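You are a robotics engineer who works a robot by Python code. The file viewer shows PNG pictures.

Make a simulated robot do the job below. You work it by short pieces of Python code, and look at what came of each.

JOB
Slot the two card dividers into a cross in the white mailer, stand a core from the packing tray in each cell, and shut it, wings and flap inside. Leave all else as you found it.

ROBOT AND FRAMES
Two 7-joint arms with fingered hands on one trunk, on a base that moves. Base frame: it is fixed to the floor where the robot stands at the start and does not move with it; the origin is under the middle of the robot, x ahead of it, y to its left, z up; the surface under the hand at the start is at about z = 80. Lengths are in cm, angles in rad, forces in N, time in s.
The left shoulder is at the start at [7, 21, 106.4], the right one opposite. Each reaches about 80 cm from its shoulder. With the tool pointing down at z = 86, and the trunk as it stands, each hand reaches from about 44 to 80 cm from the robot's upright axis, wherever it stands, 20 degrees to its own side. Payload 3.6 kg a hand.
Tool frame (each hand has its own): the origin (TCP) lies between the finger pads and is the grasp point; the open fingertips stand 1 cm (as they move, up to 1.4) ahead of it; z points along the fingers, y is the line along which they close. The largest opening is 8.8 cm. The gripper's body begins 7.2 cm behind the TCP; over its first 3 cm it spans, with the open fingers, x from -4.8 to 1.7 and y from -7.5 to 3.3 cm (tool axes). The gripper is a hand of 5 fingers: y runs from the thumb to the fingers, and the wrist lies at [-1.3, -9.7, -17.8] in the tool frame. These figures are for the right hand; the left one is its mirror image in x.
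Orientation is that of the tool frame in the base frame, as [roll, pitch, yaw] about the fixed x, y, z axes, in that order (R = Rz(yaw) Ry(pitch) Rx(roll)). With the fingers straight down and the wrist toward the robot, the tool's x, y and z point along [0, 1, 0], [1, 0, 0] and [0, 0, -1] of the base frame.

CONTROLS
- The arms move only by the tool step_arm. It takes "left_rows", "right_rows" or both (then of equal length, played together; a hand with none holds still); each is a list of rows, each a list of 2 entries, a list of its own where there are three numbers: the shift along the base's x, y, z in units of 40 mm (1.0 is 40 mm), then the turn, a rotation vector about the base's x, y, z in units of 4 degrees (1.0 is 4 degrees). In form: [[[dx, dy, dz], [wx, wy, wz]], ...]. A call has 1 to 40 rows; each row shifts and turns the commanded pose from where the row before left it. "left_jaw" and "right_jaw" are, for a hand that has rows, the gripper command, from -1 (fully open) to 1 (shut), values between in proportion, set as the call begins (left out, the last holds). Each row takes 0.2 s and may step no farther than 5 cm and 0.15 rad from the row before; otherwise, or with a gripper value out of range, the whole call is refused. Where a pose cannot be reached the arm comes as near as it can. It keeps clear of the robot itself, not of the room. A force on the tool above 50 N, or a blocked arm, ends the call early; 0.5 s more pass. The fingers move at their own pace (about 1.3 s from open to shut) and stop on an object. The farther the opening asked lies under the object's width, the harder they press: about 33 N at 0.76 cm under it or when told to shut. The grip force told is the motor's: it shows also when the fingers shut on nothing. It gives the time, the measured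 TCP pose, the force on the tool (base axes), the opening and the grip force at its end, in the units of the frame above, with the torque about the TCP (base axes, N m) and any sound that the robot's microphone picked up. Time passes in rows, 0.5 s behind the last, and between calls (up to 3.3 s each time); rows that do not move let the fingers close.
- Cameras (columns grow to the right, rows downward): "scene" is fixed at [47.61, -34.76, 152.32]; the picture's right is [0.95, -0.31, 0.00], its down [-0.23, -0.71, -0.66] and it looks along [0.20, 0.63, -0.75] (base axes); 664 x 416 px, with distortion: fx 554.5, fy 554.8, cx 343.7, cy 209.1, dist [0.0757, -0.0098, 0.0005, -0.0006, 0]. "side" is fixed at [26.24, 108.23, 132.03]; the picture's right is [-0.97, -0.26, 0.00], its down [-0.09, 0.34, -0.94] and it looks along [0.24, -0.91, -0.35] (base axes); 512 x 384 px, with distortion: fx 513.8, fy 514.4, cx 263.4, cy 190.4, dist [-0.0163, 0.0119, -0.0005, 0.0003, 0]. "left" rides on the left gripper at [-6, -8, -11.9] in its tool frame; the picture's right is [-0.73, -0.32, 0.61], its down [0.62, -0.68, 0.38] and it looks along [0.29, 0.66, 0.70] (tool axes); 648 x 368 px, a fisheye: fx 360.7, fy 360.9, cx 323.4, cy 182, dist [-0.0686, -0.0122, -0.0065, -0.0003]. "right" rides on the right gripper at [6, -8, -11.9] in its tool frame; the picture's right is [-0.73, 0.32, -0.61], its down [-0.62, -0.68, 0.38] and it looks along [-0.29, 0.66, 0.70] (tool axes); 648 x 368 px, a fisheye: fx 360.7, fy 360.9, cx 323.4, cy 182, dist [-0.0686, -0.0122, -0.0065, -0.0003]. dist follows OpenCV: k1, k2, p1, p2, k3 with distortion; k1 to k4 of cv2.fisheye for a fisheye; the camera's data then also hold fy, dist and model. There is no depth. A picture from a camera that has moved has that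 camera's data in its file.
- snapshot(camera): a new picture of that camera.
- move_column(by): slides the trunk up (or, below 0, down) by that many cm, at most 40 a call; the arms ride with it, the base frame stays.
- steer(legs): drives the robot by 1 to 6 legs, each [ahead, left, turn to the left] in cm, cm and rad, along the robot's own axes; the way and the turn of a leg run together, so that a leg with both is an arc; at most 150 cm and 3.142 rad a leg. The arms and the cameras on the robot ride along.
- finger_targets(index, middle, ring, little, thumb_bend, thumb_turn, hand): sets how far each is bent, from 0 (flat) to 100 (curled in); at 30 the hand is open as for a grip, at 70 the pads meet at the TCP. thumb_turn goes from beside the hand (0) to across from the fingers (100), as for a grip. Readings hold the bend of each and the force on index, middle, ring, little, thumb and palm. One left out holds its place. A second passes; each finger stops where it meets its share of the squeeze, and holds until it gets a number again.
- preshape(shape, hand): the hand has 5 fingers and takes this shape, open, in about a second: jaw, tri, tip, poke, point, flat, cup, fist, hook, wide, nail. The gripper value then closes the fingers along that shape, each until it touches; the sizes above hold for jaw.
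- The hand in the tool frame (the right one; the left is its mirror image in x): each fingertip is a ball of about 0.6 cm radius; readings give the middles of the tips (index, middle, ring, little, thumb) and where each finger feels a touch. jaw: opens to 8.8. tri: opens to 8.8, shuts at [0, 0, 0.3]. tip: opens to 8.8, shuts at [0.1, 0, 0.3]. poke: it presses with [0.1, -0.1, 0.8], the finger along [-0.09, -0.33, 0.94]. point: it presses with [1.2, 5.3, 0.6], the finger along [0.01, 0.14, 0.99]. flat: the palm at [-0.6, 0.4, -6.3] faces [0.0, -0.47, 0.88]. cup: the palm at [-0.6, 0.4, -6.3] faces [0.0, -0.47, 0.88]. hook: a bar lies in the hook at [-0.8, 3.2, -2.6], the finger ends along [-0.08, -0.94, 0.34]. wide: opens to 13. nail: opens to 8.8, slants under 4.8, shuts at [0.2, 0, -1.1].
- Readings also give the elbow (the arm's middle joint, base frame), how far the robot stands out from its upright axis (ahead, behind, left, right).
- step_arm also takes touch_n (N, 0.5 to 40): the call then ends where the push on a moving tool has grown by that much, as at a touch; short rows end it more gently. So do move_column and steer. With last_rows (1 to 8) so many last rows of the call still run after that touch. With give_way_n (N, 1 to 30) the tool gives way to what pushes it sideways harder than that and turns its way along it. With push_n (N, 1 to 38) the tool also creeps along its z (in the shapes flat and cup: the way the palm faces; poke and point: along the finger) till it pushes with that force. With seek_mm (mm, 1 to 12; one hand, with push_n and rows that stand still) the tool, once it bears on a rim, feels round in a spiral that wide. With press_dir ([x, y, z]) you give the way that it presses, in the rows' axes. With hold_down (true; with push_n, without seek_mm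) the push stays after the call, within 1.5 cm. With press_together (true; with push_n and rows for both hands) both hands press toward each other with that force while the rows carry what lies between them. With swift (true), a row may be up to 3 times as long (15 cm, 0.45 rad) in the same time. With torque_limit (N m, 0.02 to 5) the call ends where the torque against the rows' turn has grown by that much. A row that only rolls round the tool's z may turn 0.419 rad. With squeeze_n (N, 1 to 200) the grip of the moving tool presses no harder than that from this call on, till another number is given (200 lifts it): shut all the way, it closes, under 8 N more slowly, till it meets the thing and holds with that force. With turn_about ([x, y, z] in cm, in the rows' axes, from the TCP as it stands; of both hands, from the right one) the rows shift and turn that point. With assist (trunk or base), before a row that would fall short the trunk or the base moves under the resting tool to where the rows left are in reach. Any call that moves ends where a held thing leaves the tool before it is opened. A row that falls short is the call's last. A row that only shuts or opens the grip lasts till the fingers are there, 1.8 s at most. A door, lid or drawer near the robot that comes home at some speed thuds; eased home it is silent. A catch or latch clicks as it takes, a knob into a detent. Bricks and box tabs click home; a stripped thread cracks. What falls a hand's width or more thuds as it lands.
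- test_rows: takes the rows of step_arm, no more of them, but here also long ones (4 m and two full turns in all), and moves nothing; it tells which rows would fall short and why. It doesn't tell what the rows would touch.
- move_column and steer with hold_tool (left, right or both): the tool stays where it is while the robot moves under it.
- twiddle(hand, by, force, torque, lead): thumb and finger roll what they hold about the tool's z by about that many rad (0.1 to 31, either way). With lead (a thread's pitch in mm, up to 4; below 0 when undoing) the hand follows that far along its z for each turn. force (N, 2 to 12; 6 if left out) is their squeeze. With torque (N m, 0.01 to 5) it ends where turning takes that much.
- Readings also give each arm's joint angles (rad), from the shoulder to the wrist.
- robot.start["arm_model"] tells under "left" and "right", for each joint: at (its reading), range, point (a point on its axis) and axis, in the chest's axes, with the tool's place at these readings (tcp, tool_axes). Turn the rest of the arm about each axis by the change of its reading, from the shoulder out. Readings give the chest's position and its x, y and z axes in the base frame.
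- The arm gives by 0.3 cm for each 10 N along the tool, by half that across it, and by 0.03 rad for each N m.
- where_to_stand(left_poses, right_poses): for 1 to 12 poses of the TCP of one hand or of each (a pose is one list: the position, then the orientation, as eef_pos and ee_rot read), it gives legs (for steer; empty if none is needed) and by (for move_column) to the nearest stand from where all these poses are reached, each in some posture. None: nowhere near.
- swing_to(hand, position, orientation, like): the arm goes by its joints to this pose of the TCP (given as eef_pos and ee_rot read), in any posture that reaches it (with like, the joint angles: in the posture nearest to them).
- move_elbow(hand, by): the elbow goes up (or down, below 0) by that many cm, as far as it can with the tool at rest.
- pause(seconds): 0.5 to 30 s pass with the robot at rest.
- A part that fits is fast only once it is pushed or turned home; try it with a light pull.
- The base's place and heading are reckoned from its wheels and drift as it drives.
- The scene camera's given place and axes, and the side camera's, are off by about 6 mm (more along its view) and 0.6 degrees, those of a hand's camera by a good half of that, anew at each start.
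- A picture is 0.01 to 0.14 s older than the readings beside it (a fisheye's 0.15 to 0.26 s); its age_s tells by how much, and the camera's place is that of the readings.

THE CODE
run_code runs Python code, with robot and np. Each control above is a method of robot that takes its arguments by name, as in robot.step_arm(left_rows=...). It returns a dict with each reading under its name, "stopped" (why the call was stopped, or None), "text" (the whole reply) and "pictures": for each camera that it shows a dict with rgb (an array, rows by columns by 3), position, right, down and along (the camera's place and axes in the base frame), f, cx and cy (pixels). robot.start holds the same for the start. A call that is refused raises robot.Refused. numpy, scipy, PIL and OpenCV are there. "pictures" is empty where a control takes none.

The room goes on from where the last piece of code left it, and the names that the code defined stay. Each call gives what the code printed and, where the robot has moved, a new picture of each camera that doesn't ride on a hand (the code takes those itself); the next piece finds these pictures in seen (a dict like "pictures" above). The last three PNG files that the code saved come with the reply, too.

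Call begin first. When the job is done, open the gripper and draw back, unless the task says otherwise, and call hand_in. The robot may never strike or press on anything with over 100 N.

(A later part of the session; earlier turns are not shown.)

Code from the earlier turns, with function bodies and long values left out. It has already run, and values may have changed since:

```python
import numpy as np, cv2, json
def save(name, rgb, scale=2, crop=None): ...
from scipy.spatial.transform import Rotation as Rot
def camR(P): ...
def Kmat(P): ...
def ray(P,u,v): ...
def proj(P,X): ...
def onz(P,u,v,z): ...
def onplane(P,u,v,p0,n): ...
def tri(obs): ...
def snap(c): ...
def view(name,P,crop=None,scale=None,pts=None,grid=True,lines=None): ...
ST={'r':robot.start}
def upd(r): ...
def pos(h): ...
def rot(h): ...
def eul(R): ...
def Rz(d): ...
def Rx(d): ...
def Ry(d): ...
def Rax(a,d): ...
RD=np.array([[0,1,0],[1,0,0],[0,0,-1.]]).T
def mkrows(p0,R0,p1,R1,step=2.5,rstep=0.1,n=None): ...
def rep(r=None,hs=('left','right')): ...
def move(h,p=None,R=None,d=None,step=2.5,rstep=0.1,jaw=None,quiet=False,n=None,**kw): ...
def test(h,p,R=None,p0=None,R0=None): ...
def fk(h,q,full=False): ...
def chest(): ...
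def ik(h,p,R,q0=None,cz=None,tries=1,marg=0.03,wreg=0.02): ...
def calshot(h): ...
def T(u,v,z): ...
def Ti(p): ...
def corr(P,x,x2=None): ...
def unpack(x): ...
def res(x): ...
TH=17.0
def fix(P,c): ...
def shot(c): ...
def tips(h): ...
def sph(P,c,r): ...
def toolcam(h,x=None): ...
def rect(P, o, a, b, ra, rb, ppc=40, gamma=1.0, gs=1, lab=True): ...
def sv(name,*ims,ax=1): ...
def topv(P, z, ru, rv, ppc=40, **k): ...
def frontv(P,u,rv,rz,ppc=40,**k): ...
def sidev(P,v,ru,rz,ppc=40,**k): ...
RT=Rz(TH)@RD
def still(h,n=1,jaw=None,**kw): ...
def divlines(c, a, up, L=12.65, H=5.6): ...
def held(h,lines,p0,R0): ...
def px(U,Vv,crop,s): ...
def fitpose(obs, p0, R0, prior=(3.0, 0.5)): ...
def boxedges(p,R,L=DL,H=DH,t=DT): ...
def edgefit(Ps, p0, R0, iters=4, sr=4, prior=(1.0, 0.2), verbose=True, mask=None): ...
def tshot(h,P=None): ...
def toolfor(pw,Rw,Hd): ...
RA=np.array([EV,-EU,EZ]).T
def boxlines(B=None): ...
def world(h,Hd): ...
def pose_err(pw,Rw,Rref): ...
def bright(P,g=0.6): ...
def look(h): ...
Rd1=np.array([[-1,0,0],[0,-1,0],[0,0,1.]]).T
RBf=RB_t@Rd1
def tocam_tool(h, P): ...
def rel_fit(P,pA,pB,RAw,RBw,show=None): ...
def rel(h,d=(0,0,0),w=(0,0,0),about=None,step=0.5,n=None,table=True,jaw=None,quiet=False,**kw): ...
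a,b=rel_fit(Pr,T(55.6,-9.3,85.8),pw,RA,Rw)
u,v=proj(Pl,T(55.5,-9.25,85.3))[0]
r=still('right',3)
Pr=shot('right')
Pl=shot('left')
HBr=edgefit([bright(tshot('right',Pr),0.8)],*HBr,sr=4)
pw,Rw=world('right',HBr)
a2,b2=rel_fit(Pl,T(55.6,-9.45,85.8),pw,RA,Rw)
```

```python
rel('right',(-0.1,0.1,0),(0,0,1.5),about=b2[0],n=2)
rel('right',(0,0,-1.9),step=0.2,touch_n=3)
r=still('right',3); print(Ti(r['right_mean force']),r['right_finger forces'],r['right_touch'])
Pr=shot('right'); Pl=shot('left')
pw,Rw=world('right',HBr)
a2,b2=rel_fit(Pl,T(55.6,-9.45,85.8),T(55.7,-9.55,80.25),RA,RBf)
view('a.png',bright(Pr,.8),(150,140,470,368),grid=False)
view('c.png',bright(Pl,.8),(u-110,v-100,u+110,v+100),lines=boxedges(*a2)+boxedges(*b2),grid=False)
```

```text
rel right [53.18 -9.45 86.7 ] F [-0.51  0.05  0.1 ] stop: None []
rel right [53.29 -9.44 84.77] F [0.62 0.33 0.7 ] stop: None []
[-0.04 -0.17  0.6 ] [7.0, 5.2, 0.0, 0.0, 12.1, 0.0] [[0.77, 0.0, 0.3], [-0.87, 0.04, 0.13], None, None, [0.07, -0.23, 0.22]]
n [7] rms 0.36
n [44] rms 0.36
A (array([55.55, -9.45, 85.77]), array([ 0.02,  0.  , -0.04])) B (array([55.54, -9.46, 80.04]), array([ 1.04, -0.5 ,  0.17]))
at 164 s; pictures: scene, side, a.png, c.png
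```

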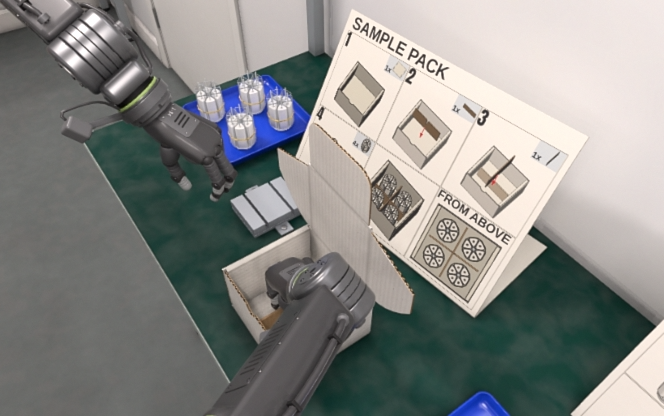

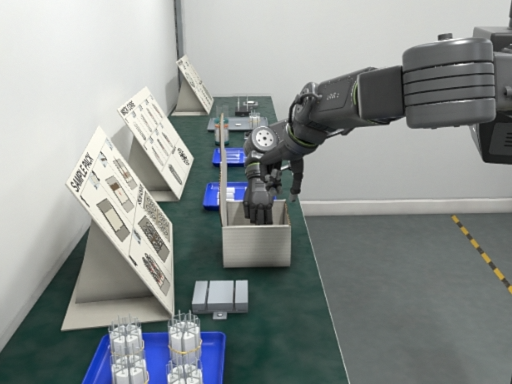

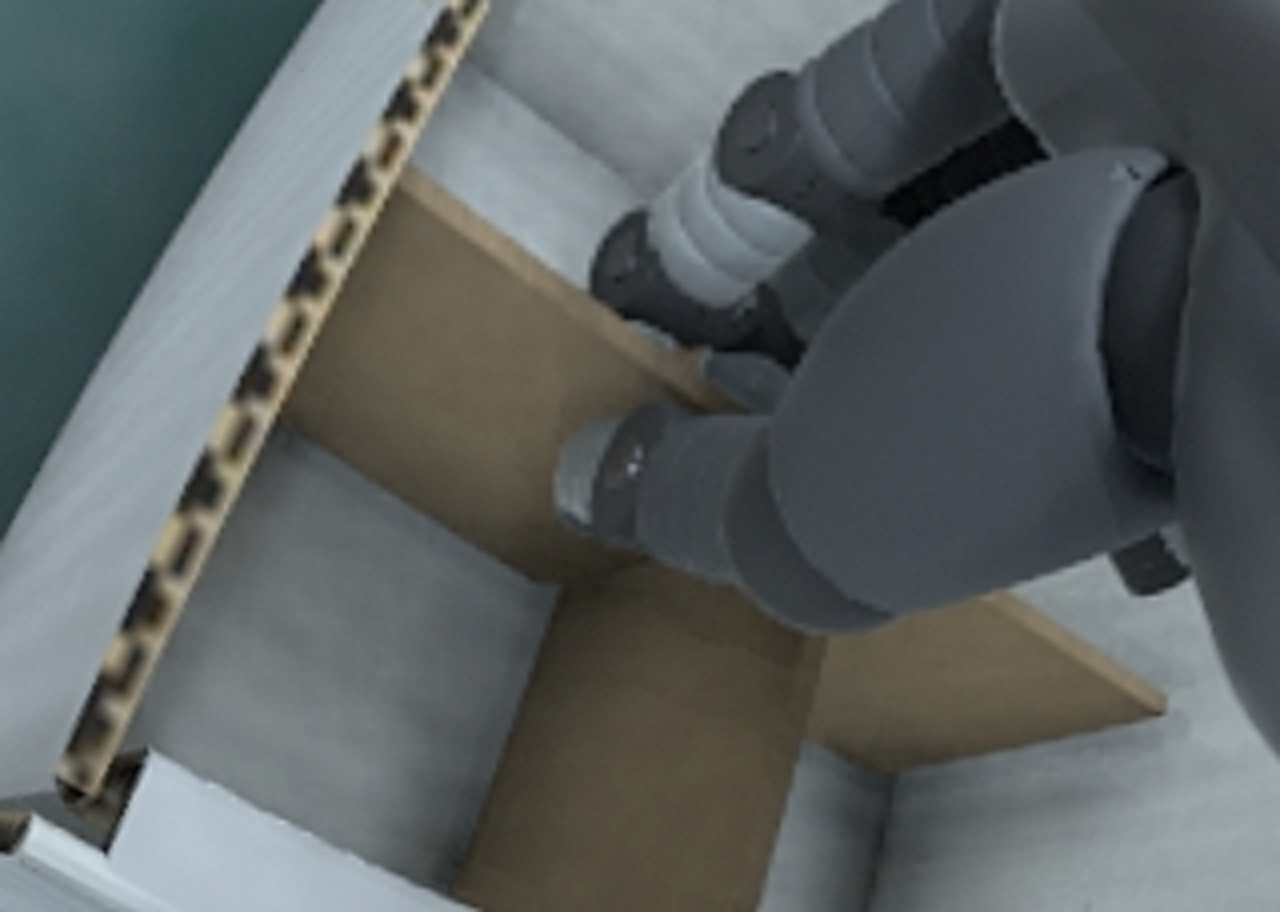

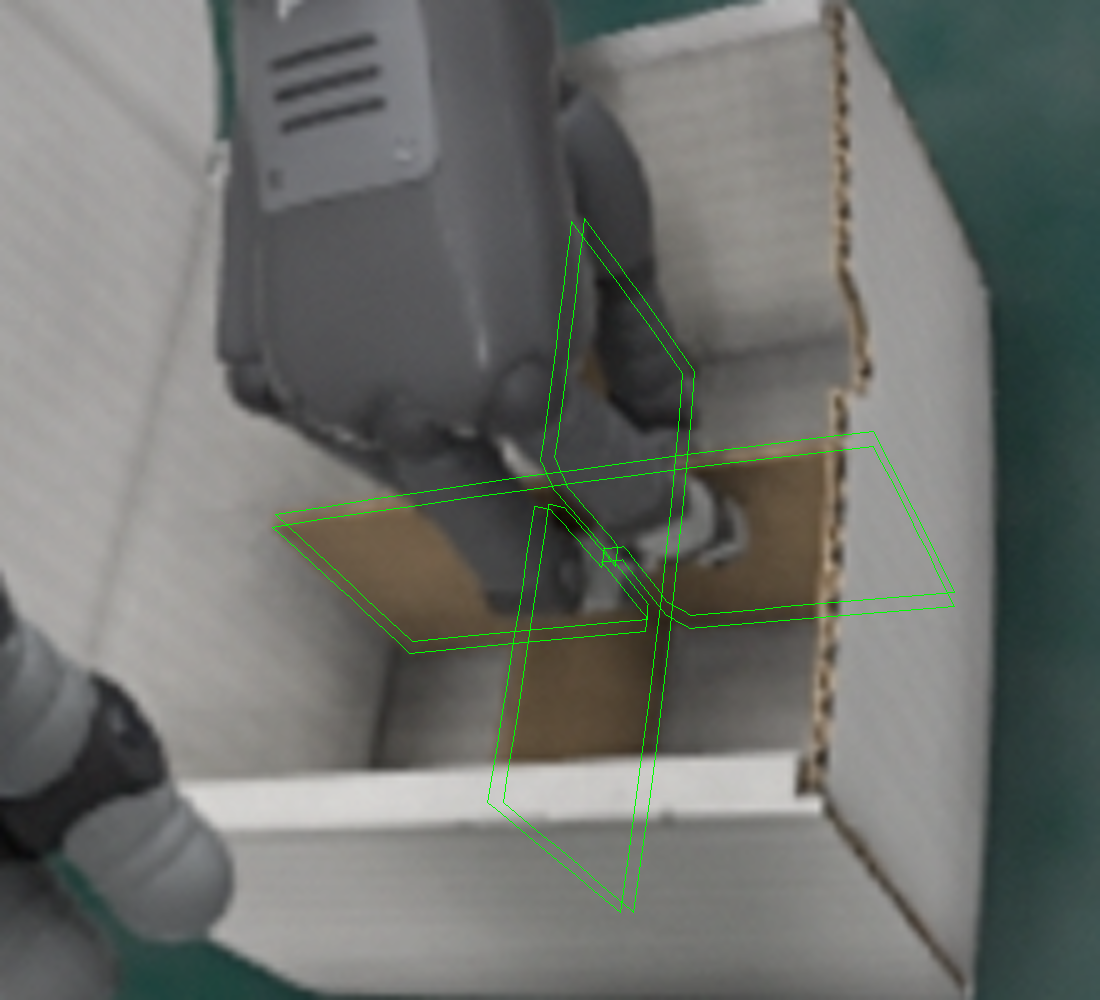

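```python
rel('right',(0,0,-0.4),step=0.08,touch_n=2.5)
r=still('right',3); print(Ti(r['right_mean force']))
still('right',3,1,squeeze_n=3)
still('right',2,0.6)
rel('right',(0,0,4),step=0.8,touch_n=4)
rel('right',(-1,-1,7),step=1.5)
move('right',T(50,-19,99),Rz(45)@RT,quiet=True)
Pr=look('right'); Pl=shot('left'); S=shot('scene')
a,b=rel_fit(Pr,T(55.55,-9.35,85.8),T(55.55,-9.35,80.2),RA,RBf)
a2,b2=rel_fit(Pl,T(55.55,-9.45,85.8),T(55.55,-9.45,80.2),RA,RBf)
sv('a.png',topv(Pr,85.8,(46,65),(-19,1),36),topv(Pl,85.8,(46,65),(-19,1),36))
view('b.png',S,(210,210,390,400),grid=False)
```

```text
rel right [53.31 -9.45 84.76] F [-0.27  0.5   0.5 ] stop: stopped in row 4 (right hand): the force on the tool changed by as much as was asked; the commanded pose now lies on the row's line, as far along as the tool got []
[ 0.12 -0.09  0.54]
rel right [53.09 -9.41 88.68] F [0.23 0.77 0.5 ] stop: None []
rel right [ 52.21 -10.3   95.74] F [-0.31 -0.32 -0.5 ] stop: None []
n [35] rms 0.31
n [37] rms 0.22
A (array([55.6 , -9.13, 85.41]), array([ 0.01, -0.01, -0.48])) B (array([55.3 , -9.25, 80.08]), array([ 0.93, -0.26,  0.79]))
n [40] rms 0.22
n [50] rms 0.18
A (array([55.54, -9.44, 85.76]), array([ 0.11,  0.02, -0.55])) B (array([55.49, -9.38, 80.14]), array([1.22, 0.  , 0.63]))
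at 175 s; pictures: scene, side, a.png, b.png
```

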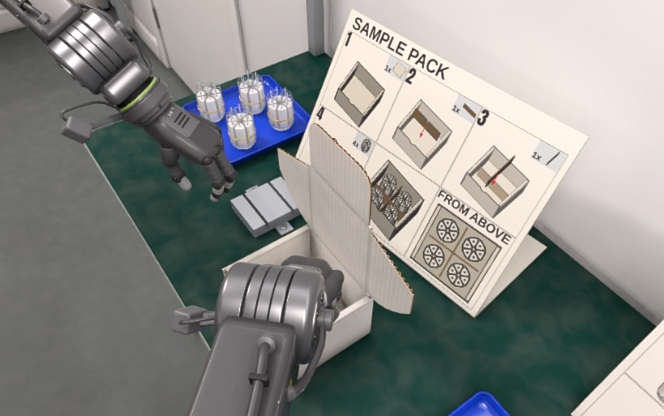

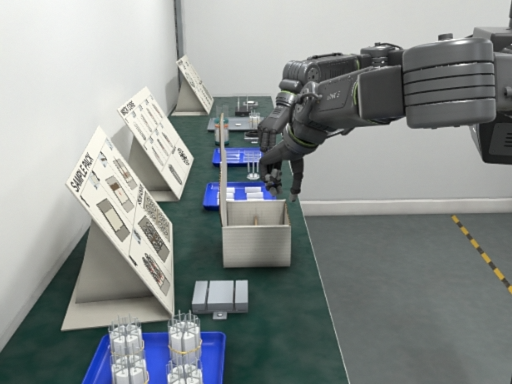

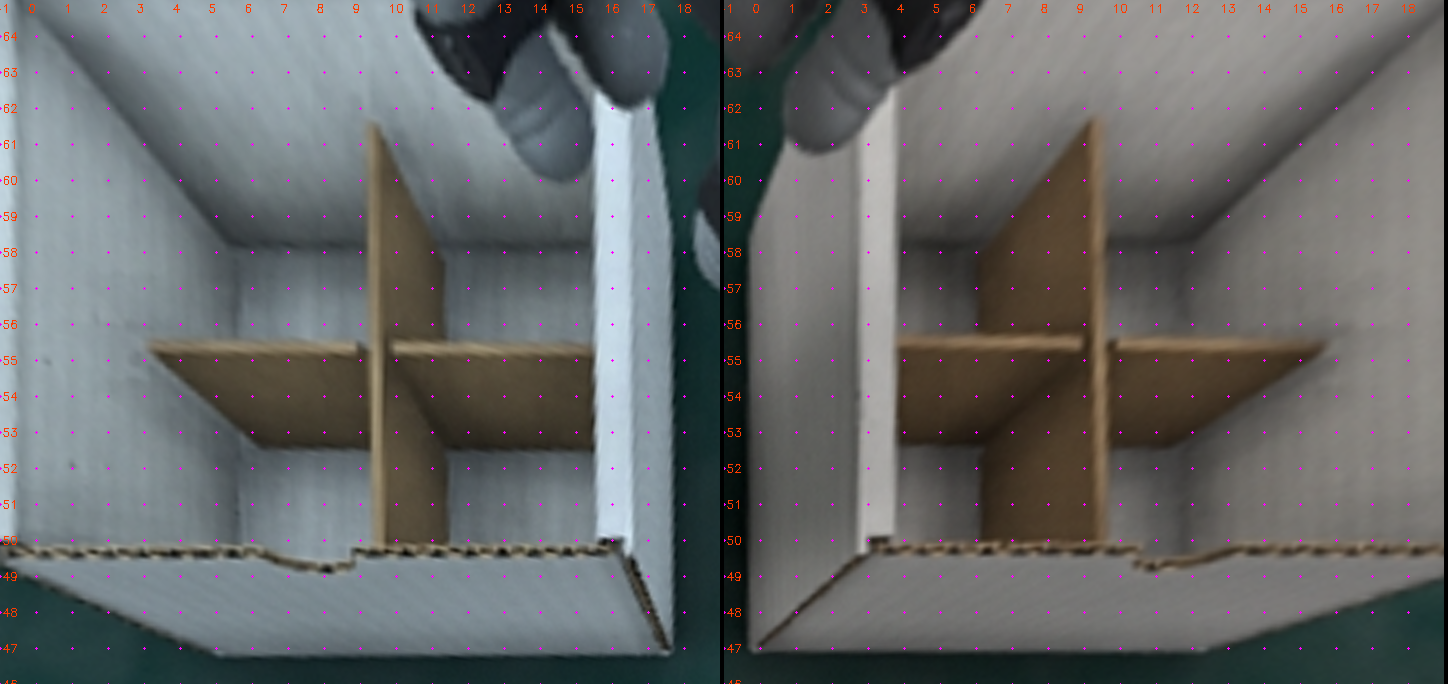

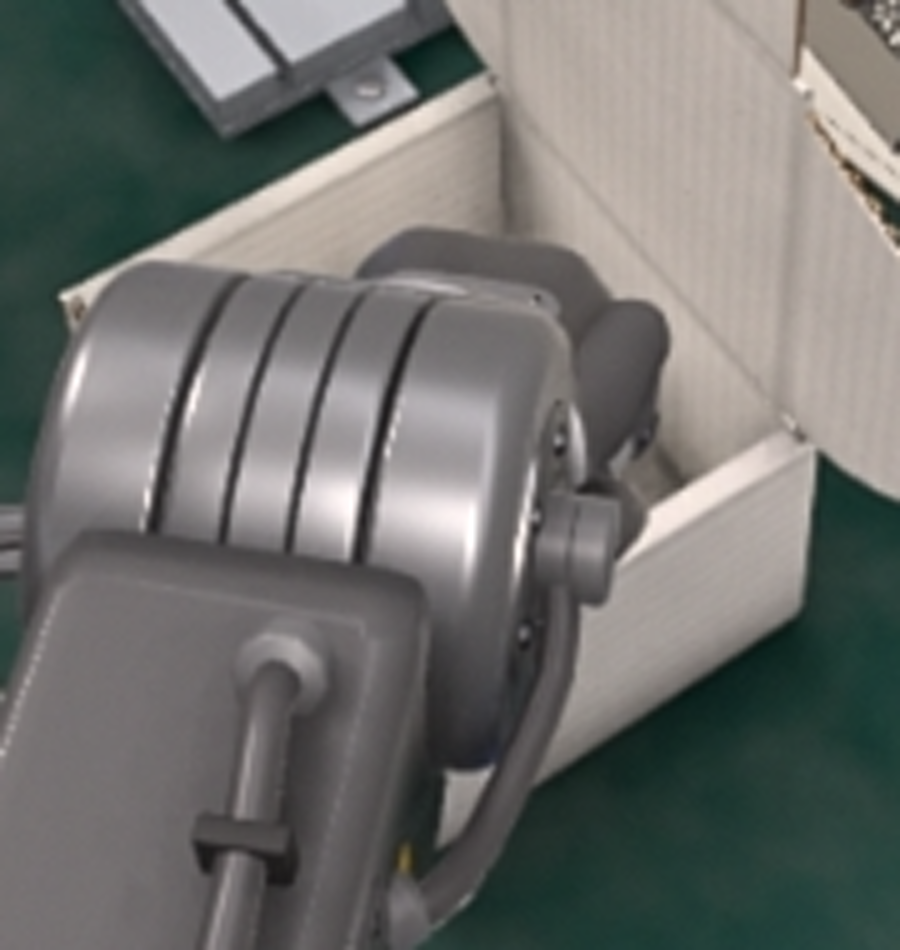

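```python
move('right',(47,-22,102),Rz(45)@RD,quiet=True)
move('left',T(52,28,98),Rz(-20)@RT,quiet=True)
move('left',T(60,39,95),Rz(0)@RT,quiet=True); C1=look('left')
move('left',T(66,44,95),Rz(-45)@RT,quiet=True); C2=look('left')
S=shot('scene'); D=shot('side')
view('a.png',C1,(280,40,640,368),grid=False); view('b.png',C2,(280,40,640,368),grid=False)
view('c.png',D,(90,295,240,384),grid=True)
rep(hs=('left',))
```

```text
t 185.7 stopped: None
  left p [50.27, 61.48, 95.03] rot [-3.139, 0.0, 1.083] F [-0.2, 0.3, 0.2] open 3.18 gf 0.0 ff [0.0, 0.1, 0.1, 0.1, 0.0, 0.0]
     q [1.555, 1.234, -1.922, 0.689, 2.492, -1.082, -1.299] elbow [19.55, 49.0, 119.01]
at 186 s; pictures: scene, side, a.png, b.png, c.png
```

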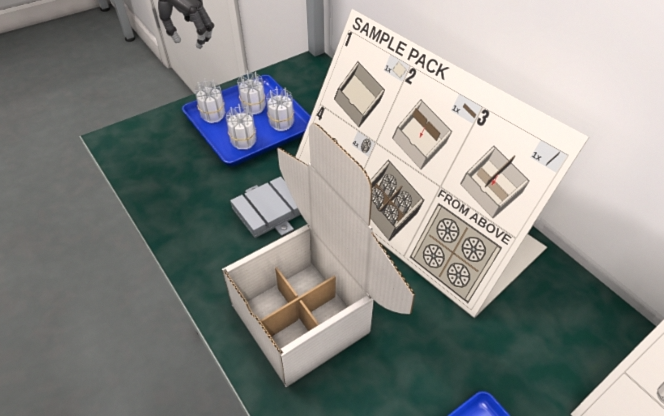

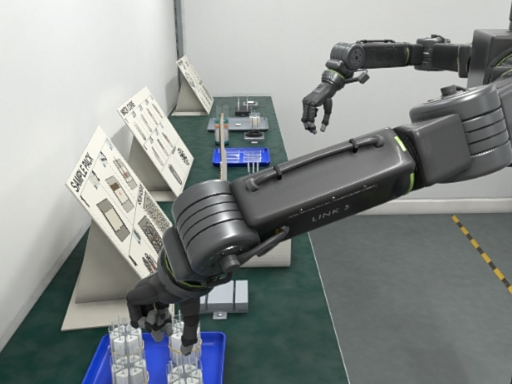

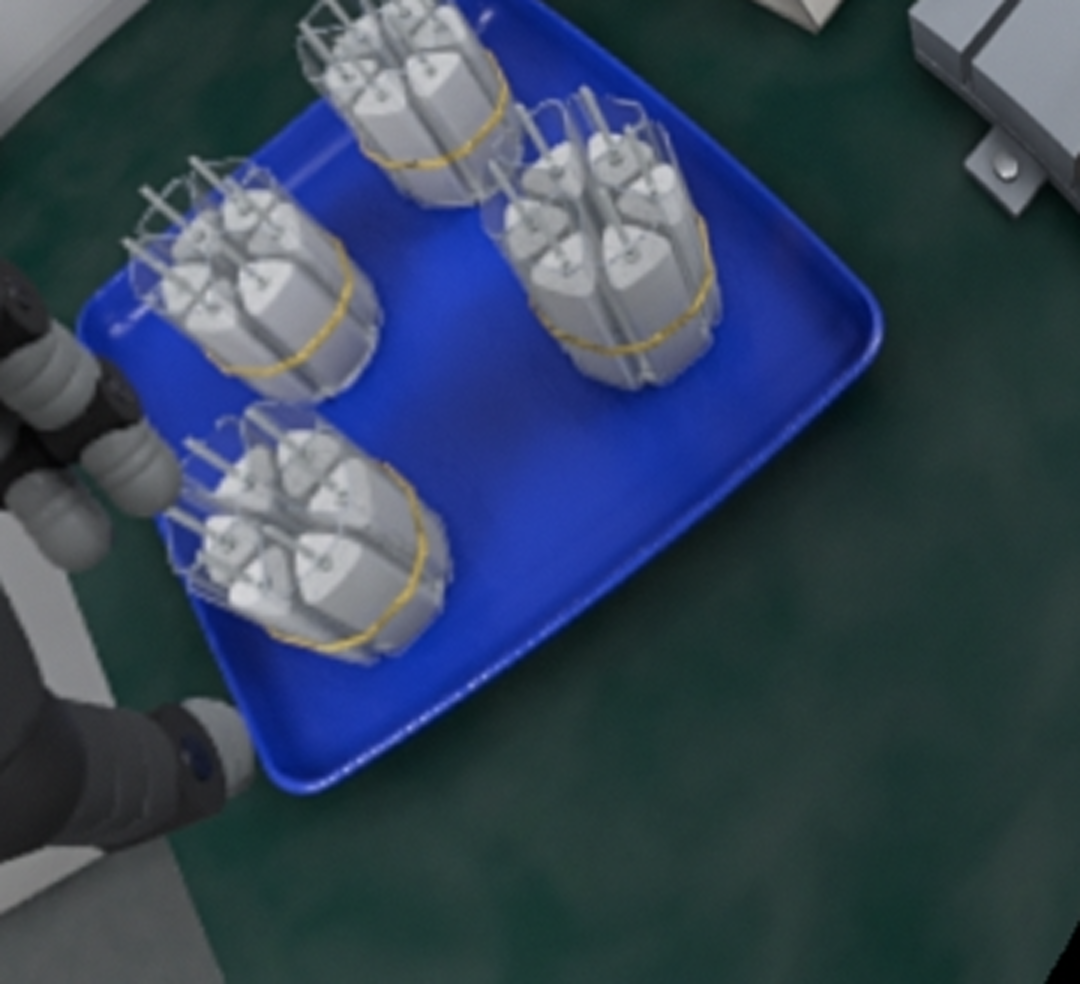

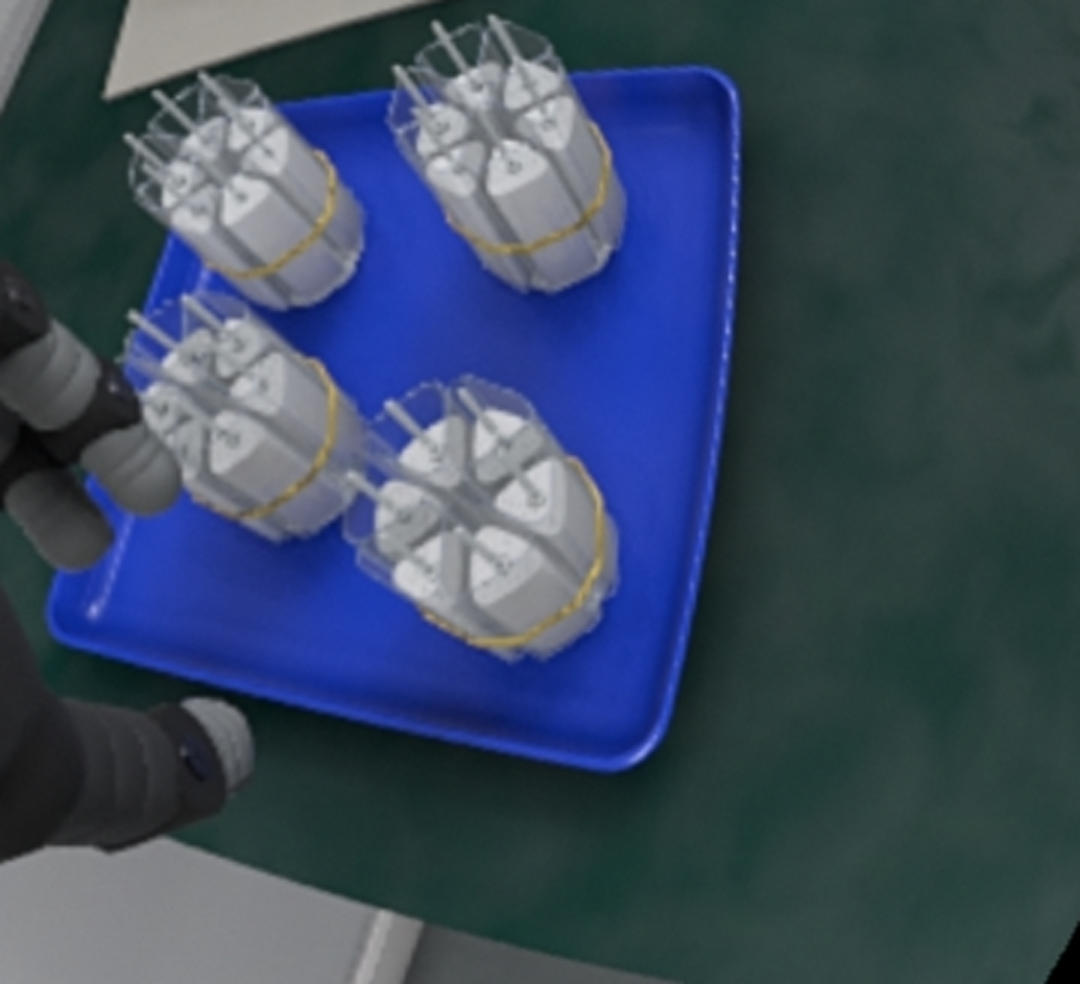

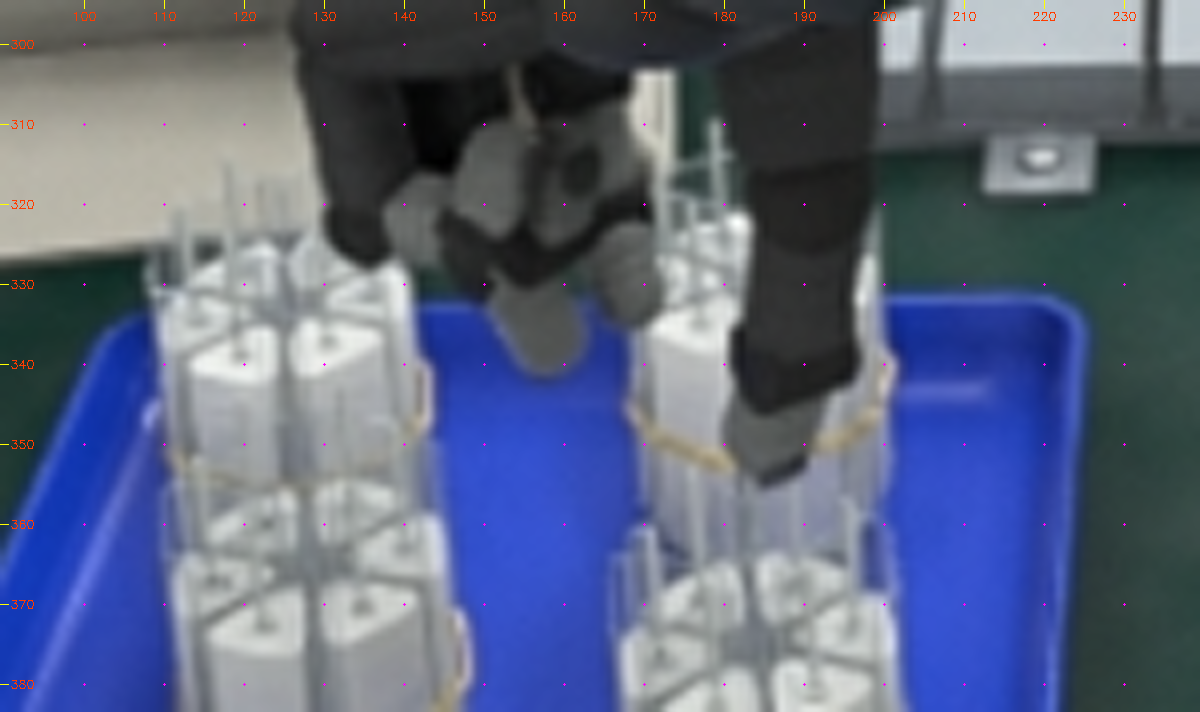

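```python
cr=(280,40)
c1=dict(N1=(592,205),N2=(283,515),F1=(393,52),F2=(224,258),p1=(583,90),p2=(519,107),p3=(493,162))
c2=dict(N1=(497,124),N2=(467,506),F1=(224,165),F2=(208,393),p1=(492,17),p2=(436,23),p3=(396,68))
CO={}
for k in c1:
    X,e=tri([(C1,*px(*c1[k],cr,3)),(C2,*px(*c2[k],cr,3))]); print(k,Ti(X),e); CO[k]=Ti(X)
def circ(c,r,n=24):
    t=np.linspace(0,2*np.pi,n+1); q=np.array(c)+r*np.c_[np.cos(t),np.sin(t),0*t]; return list(zip(q[:-1],q[1:]))
zt=np.mean([CO[k][2] for k in('N1','N2','F1','F2')])
sv('a.png',topv(C1,zt,(60,78),(26,44),38),topv(C2,zt,(60,78),(26,44),38))
ln=[]
for k in('N1','N2','F1','F2'):
    for z in(80.3,83,87): ln+=circ(T(CO[k][0],CO[k][1],z),2.3)
view('b.png',C2,(280,30,540,280),lines=ln,grid=False)
```

```text
N1 [67.16 28.98 85.66] [0.12 0.12]
N2 [66.   39.32 85.72] [0.06 0.06]
F1 [75.76 29.59 85.83] [0.06 0.06]
F2 [73.59 37.11 86.1 ] [0.02 0.02]
p1 [66.2  28.27 89.4 ] [0.57 0.57]
p2 [66.73 29.51 90.25] [0.15 0.15]
p3 [67.5  30.44 89.43] [0.38 0.38]
at 186 s; pictures: a.png, b.png
```

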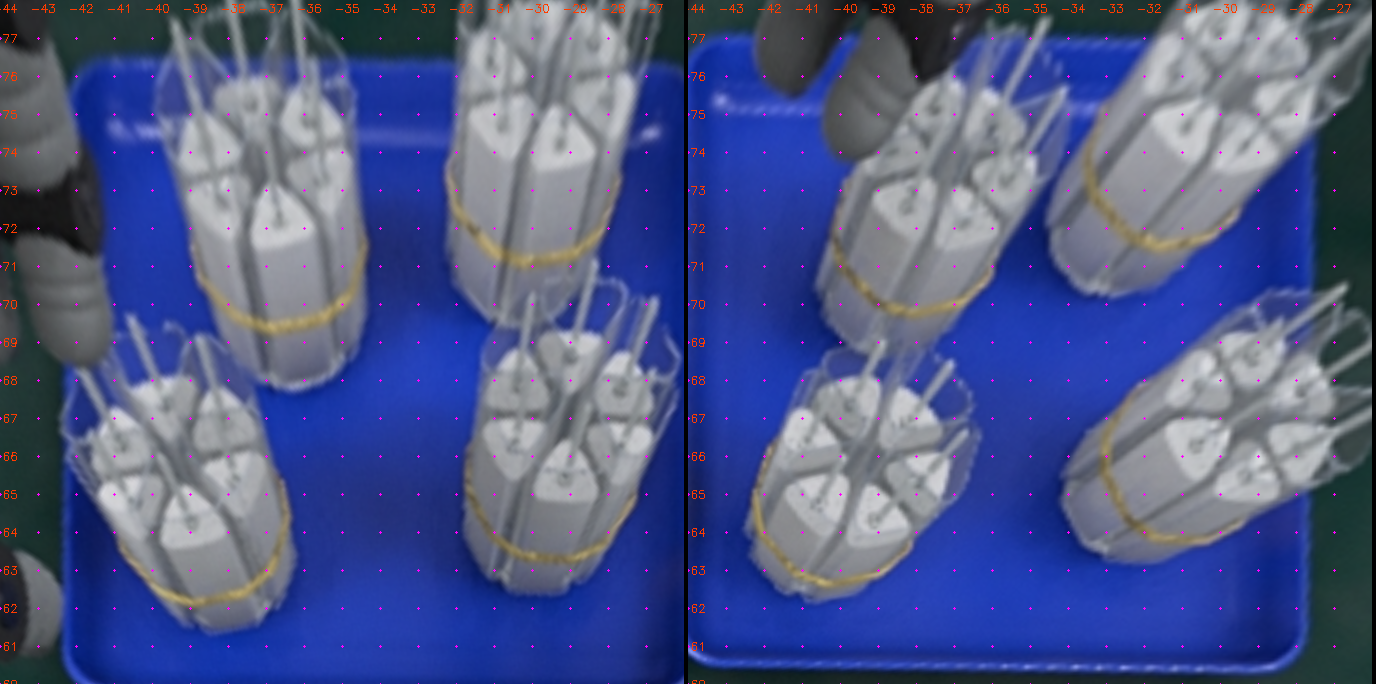

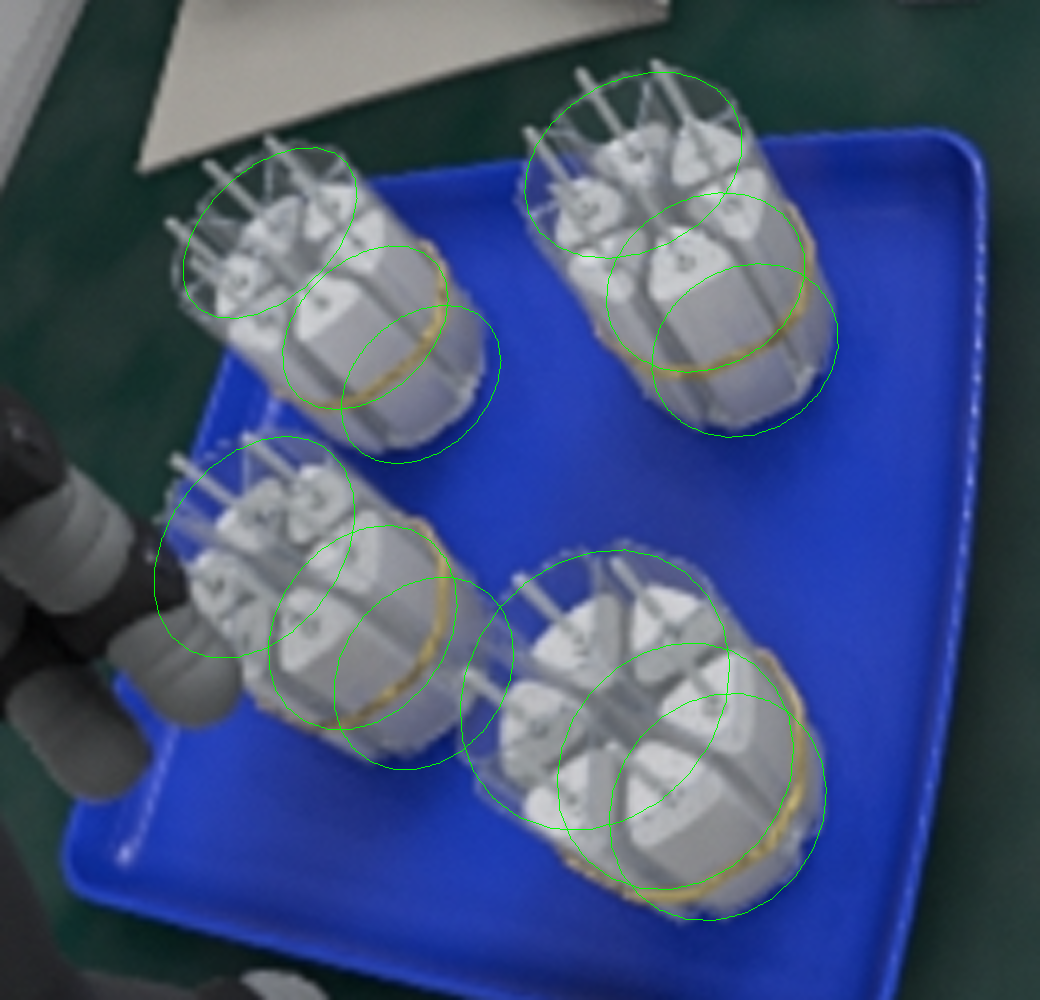

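```python
move('left',T(52,25,100),Rz(-17)@RT,quiet=True)
still('left',1,-0.12)
Rv=Rz(35)@Rx(75)@RD
cam=np.array([44.,-14,106]); pr=cam-Rv@np.array([6,-8,-11.9]); print(pr)
print(test('right',pr,Rv))
move('right',pr,Rv,quiet=True)
move('left',(45,11,101),RD,quiet=True)
Pr=look('right'); print(ST['r']['left_opening'],ST['r']['left_fingertips'],ST['r']['left_bend'])
view('a.png',bright(Pr,.7),pts=tips('left'),grid=False)
Rl=rot('left'); pl=pos('left')
print(Rl.T@(Pr['position']-pl))
sv('b.png',rect(bright(Pr,.6),pl-0.7*Rl[:,0],Rl[:,1],-Rl[:,2],(-12,8),(-2,16),45))
```

```text
move left: err 0.49 cm 0.3 deg
t 188.3 stopped: None
  left p [42.3, 38.81, 100.37] rot [3.139, -0.004, 1.572] F [-0.2, -0.1, 0.6] open 3.18 gf 0.1 ff [0.1, 0.1, 0.0, 0.0, 0.1, 0.0]
     q [1.744, 1.716, -1.785, 2.227, 1.161, -0.998, 0.623] elbow [5.67, 52.18, 118.98]
[44.85 -1.27 97.12]
every row is in reach
right fingertips at the last pose, as now bent (base frame): [[45.7, 0.1, 97.7], [46.0, -0.3, 96.4], [47.3, -5.7, 96.4], [47.6, -6.4, 95.6], [43.5, -1.8, 97.0]]
4.79 [[-0.86, 3.13, 0.25], [0.7, 3.03, 0.31], [2.15, -0.6, -4.69], [3.11, -0.71, -5.23], [0.12, -3.14, 0.19]] [47.0, 48.0, 95.0, 96.0, 50.0, 100.0]
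[-25.16  -1.09  -4.9 ]
at 196 s; pictures: scene, side, a.png, b.png
```

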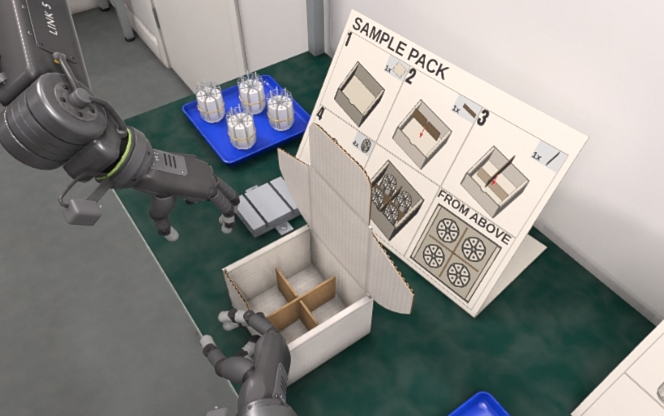

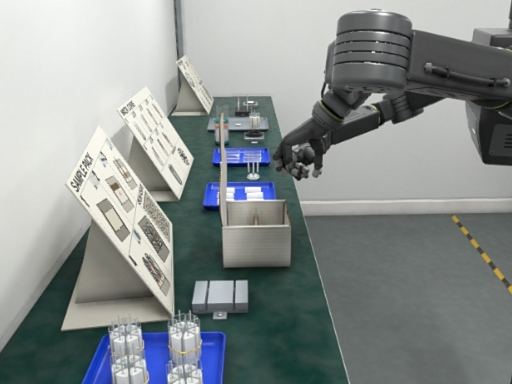

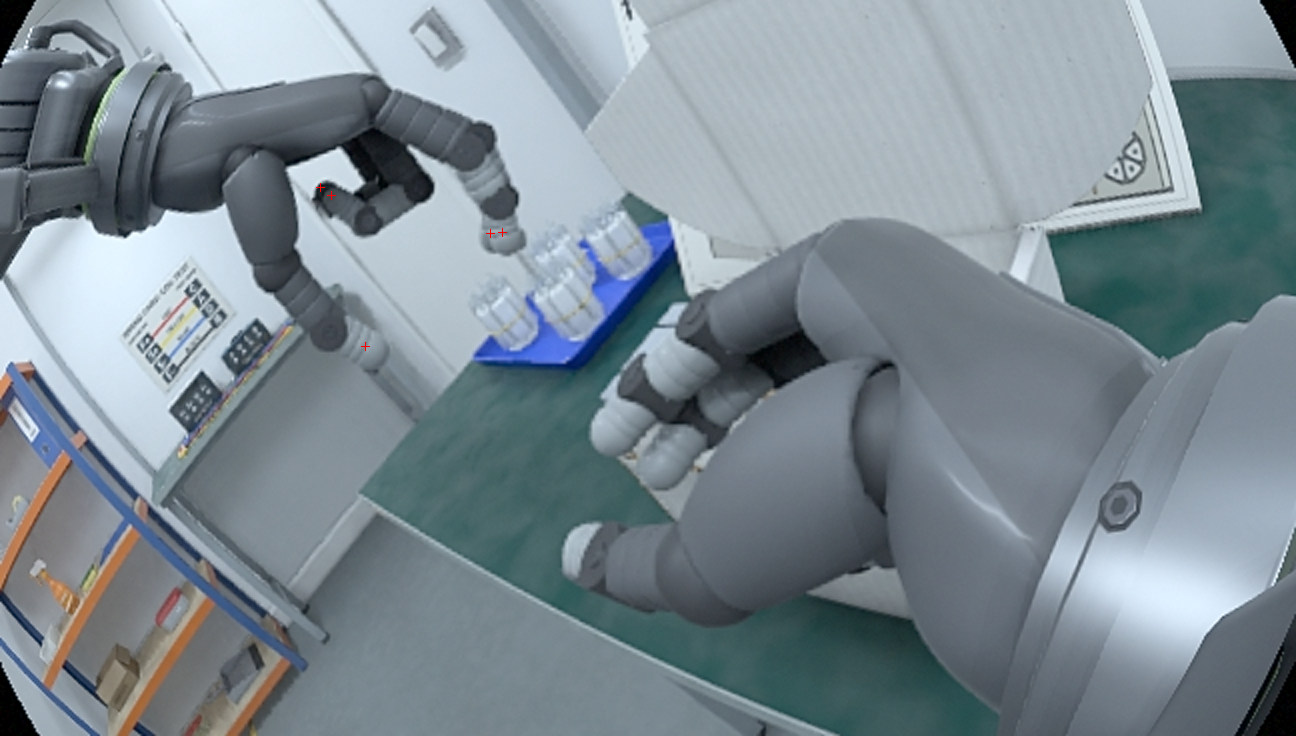

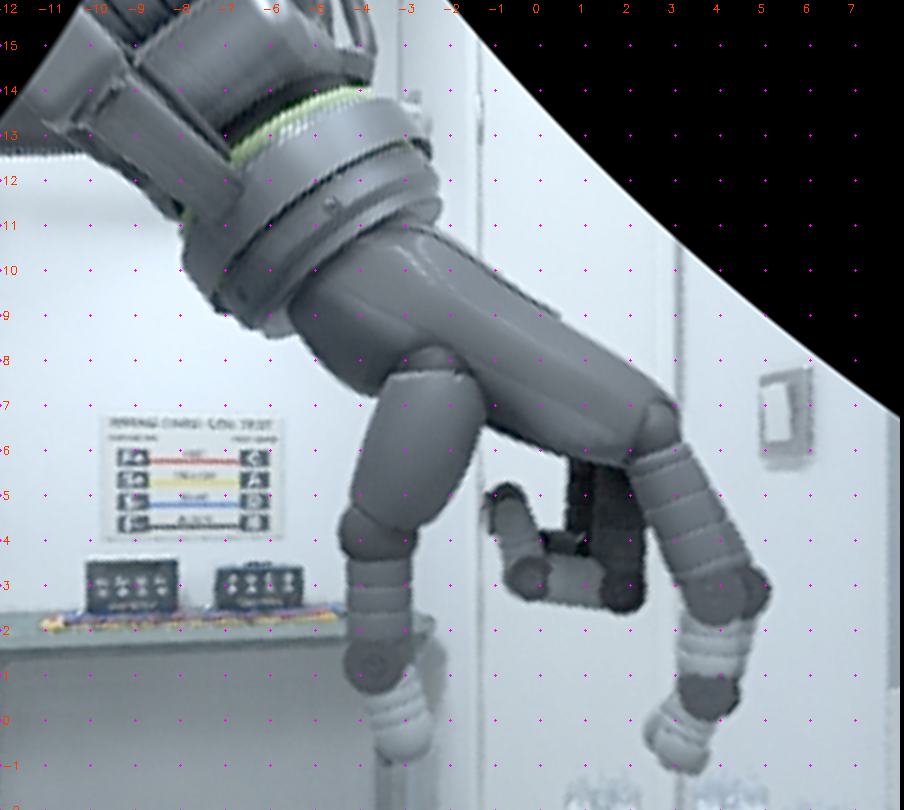

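```python
move('right',(47,-22,102),Rz(45)@RD,quiet=True)
def Rg(yaw,tilt=20): return Rz(yaw)@RT@Ry(tilt)
print('wrist',Ti(Rg(0)@np.array([1.3,-9.7,-17.8])))
PICK=dict(N1=-4,N2=14,F1=16,F2=19)
CC=(55.45,-9.45)
for cz in (120,112):
    for k,y in PICK.items():
        for z in (86.7,96):
            e,q,el,_=ik('left',T(CO[k][0],CO[k][1],z),Rg(y),q0=np.array([1.2,1.2,-1.5,1.3,1.2,-.9,.5]),cz=cz); print(cz,k,z,round(e,2),q,el)
    for su,sv_ in((1,-1),(1,1),(-1,-1),(-1,1)):
        for z in (86.5,97):
            e,q,el,_=ik('left',T(CC[0]+su*2.8,CC[1]+sv_*2.8,z),Rg(-45),q0=np.array([1.5,.5,-1.8,1.7,1.2,-1,.9]),cz=cz); print(cz,su,sv_,z,round(e,2),q,el)
```

```text
wrist [-9.7  -4.87 17.17]
120 N1 86.7 0.0 [ 1.09  1.15 -1.43  1.5   0.64 -0.98  0.83] [ 20.74  47.75 113.35]
120 N1 96 0.0 [ 1.45  1.23 -1.63  1.63  0.82 -1.1   0.74] [ 19.9   48.92 118.32]
120 N2 86.7 0.0 [ 1.07  1.23 -1.43  1.38  0.69 -1.01  0.94] [ 18.53  48.98 114.3 ]
120 N2 96 0.0 [ 1.43  1.33 -1.62  1.51  0.83 -1.16  0.83] [ 17.16  50.03 118.51]
120 F1 86.7 0.0 [ 1.25  0.74 -1.52  0.79  0.78 -1.01  0.83] [ 30.38  39.56 112.34]
120 F1 96 0.0 [ 1.54  0.84 -1.78  0.98  0.97 -1.13  0.83] [ 29.64  41.88 118.78]
120 F2 86.7 0.0 [ 1.19  0.9  -1.47  0.87  0.78 -0.98  0.8 ] [ 26.91  43.29 112.54]
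120 F2 96 0.0 [ 1.51  1.   -1.71  1.04  0.93 -1.11  0.78] [ 25.85  45.32 118.42]
120 1 -1 86.5 0.0 [ 1.35  0.39 -1.78  1.53  0.61 -1.06  0.9 ] [ 35.57  30.15 112.87]
120 1 -1 97 0.0 [ 1.71  0.41 -1.93  1.66  0.91 -1.06  0.94] [ 36.16  30.59 122.99]
120 1 1 86.5 0.0 [ 1.31  0.58 -1.74  1.68  0.56 -1.05  0.86] [ 33.26  35.29 112.48]
120 1 1 97 0.0 [ 1.69  0.59 -1.91  1.81  0.85 -1.07  0.9 ] [ 33.92  35.85 122.37]
120 -1 -1 86.5 0.0 [ 1.45  0.38 -1.96  1.74  0.59 -1.13  1.15] [ 36.23  29.75 115.55]
120 -1 -1 97 0.0 [ 1.83  0.37 -2.06  1.87  0.89 -1.1   1.17] [ 35.97  29.6  126.22]
120 -1 1 86.5 0.0 [ 1.4   0.57 -1.91  1.89  0.51 -1.15  1.09] [ 33.76  35.31 114.55]
120 -1 1 97 0.0 [ 1.81  0.57 -2.05  2.02  0.82 -1.12  1.13] [ 33.85  35.22 125.31]
112 N1 86.7 0.0 [ 1.4   1.22 -1.6   1.62  0.8  -1.09  0.76] [ 20.01  48.82 109.68]
112 N1 96 0.0 [ 1.78  1.24 -1.81  1.65  0.98 -1.21  0.65] [ 19.49  49.08 114.08]
112 N2 86.7 0.0 [ 1.38  1.32 -1.59  1.49  0.81 -1.14  0.84] [ 17.31  49.95 110.  ]
112 N2 96 0.0 [ 1.78  1.34 -1.79  1.53  0.94 -1.29  0.71] [ 16.68  50.2  113.47]
112 F1 86.7 0.0 [ 1.5   0.83 -1.75  0.96  0.94 -1.11  0.84] [ 29.73  41.71 109.93]
112 F1 96 0.0 [ 1.78  0.84 -1.94  1.01  1.11 -1.2   0.76] [ 29.2   42.07 115.64]
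112 F2 86.7 0.0 [ 1.46  1.   -1.68  1.03  0.91 -1.09  0.79] [ 25.96  45.17 109.65]
112 F2 96 0.0 [ 1.77  1.01 -1.88  1.07  1.05 -1.2   0.7 ] [ 25.4   45.55 114.87]
112 1 -1 86.5 0.0 [ 1.63  0.41 -1.91  1.64  0.84 -1.06  0.94] [ 36.31  30.56 112.77]
112 1 -1 97 0.0 [ 1.93  0.4  -1.97  1.68  1.14 -1.06  0.86] [ 34.87  30.49 121.2 ]
112 1 1 86.5 0.0 [ 1.61  0.59 -1.89  1.79  0.78 -1.07  0.9 ] [ 34.04  35.81 112.18]
112 1 1 97 0.0 [ 1.93  0.59 -1.96  1.83  1.09 -1.07  0.83] [ 32.71  35.73 120.56]
112 -1 -1 86.5 0.0 [ 1.75  0.37 -2.05  1.85  0.82 -1.11  1.19] [ 36.36  29.59 115.96]
112 -1 -1 97 0.0 [ 2.04  0.37 -2.05  1.88  1.13 -1.08  1.08] [ 33.9   29.77 124.3 ]
112 -1 1 86.5 0.0 [ 1.73  0.57 -2.03  2.    0.74 -1.13  1.14] [ 34.19  35.23 115.03]
112 -1 1 97 0.0 [ 2.05  0.57 -2.05  2.03  1.07 -1.1   1.04] [ 31.83  35.29 123.43]
at 200 s; pictures: scene, side
```

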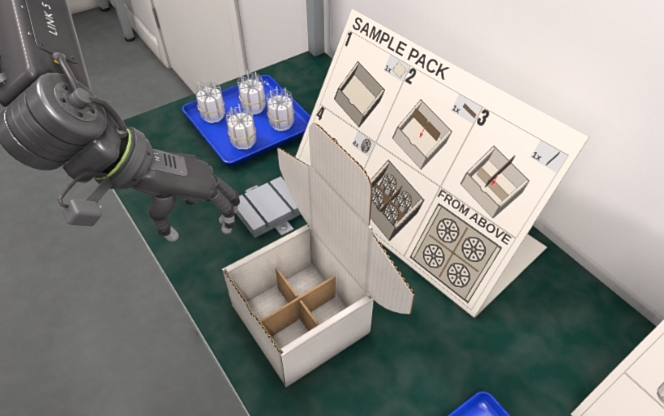

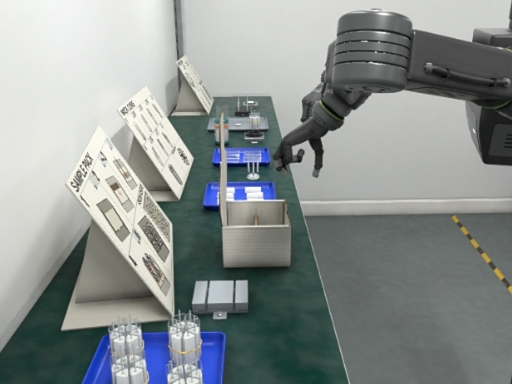

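```python
move('left',T(54,15,100),Rg(-10),quiet=True)
upd(robot.preshape(shape='tip',hand='left')); r=still('left',1,-0.5,squeeze_n=8); print(r['left_opening'],r['left_fingertips'])
BALL=np.array([0,0,0.27])
def tcp_for(u,v,z,R): return T(u,v,z)-R@BALL
def corelines(u,v,z0=80.4,r=2.35):
    return circ(T(u,v,z0),r)+circ(T(u,v,z0+2.6),r+.1)+circ(T(u,v,z0+6.75),r)
k='N1'; R=Rg(PICK[k])
move('left',tcp_for(CO[k][0],CO[k][1],96,R),R,quiet=True)
move('left',tcp_for(CO[k][0],CO[k][1],90,R),R,step=1.5)
P=look('left'); D=shot('side')
view('a.png',bright(P,.8),(200,100,500,368),lines=corelines(*CO[k][:2]),pts=[T(CO[k][0],CO[k][1],85.7)],grid=False)
view('b.png',bright(D,.8),(110,240,260,384),lines=corelines(*CO[k][:2]),pts=tips('left'),grid=False)
sv('c.png',topv(P,85.7,(CO[k][0]-4,CO[k][0]+4),(CO[k][1]-4,CO[k][1]+4),80))
```

```text
6.48 [[-0.04, 3.86, 0.34], [0.8, -0.31, -4.02], [2.17, -0.58, -4.55], [3.11, -0.71, -5.23], [0.01, -3.96, 0.21]]
move left: err 0.16 cm 0.4 deg
t 208.3 stopped: None
  left p [55.87, 47.33, 90.14] rot [-3.141, -0.354, 1.802] F [0.0, -0.6, 1.4] open 6.51 gf 0.0 ff [0.1, 0.0, 0.0, 0.0, 0.0, 0.1]
     q [1.705, 1.133, -2.168, 1.571, 0.796, -0.894, 0.995] elbow [22.31, 47.74, 120.65]
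at 209 s; pictures: scene, side, a.png, b.png, c.png
```

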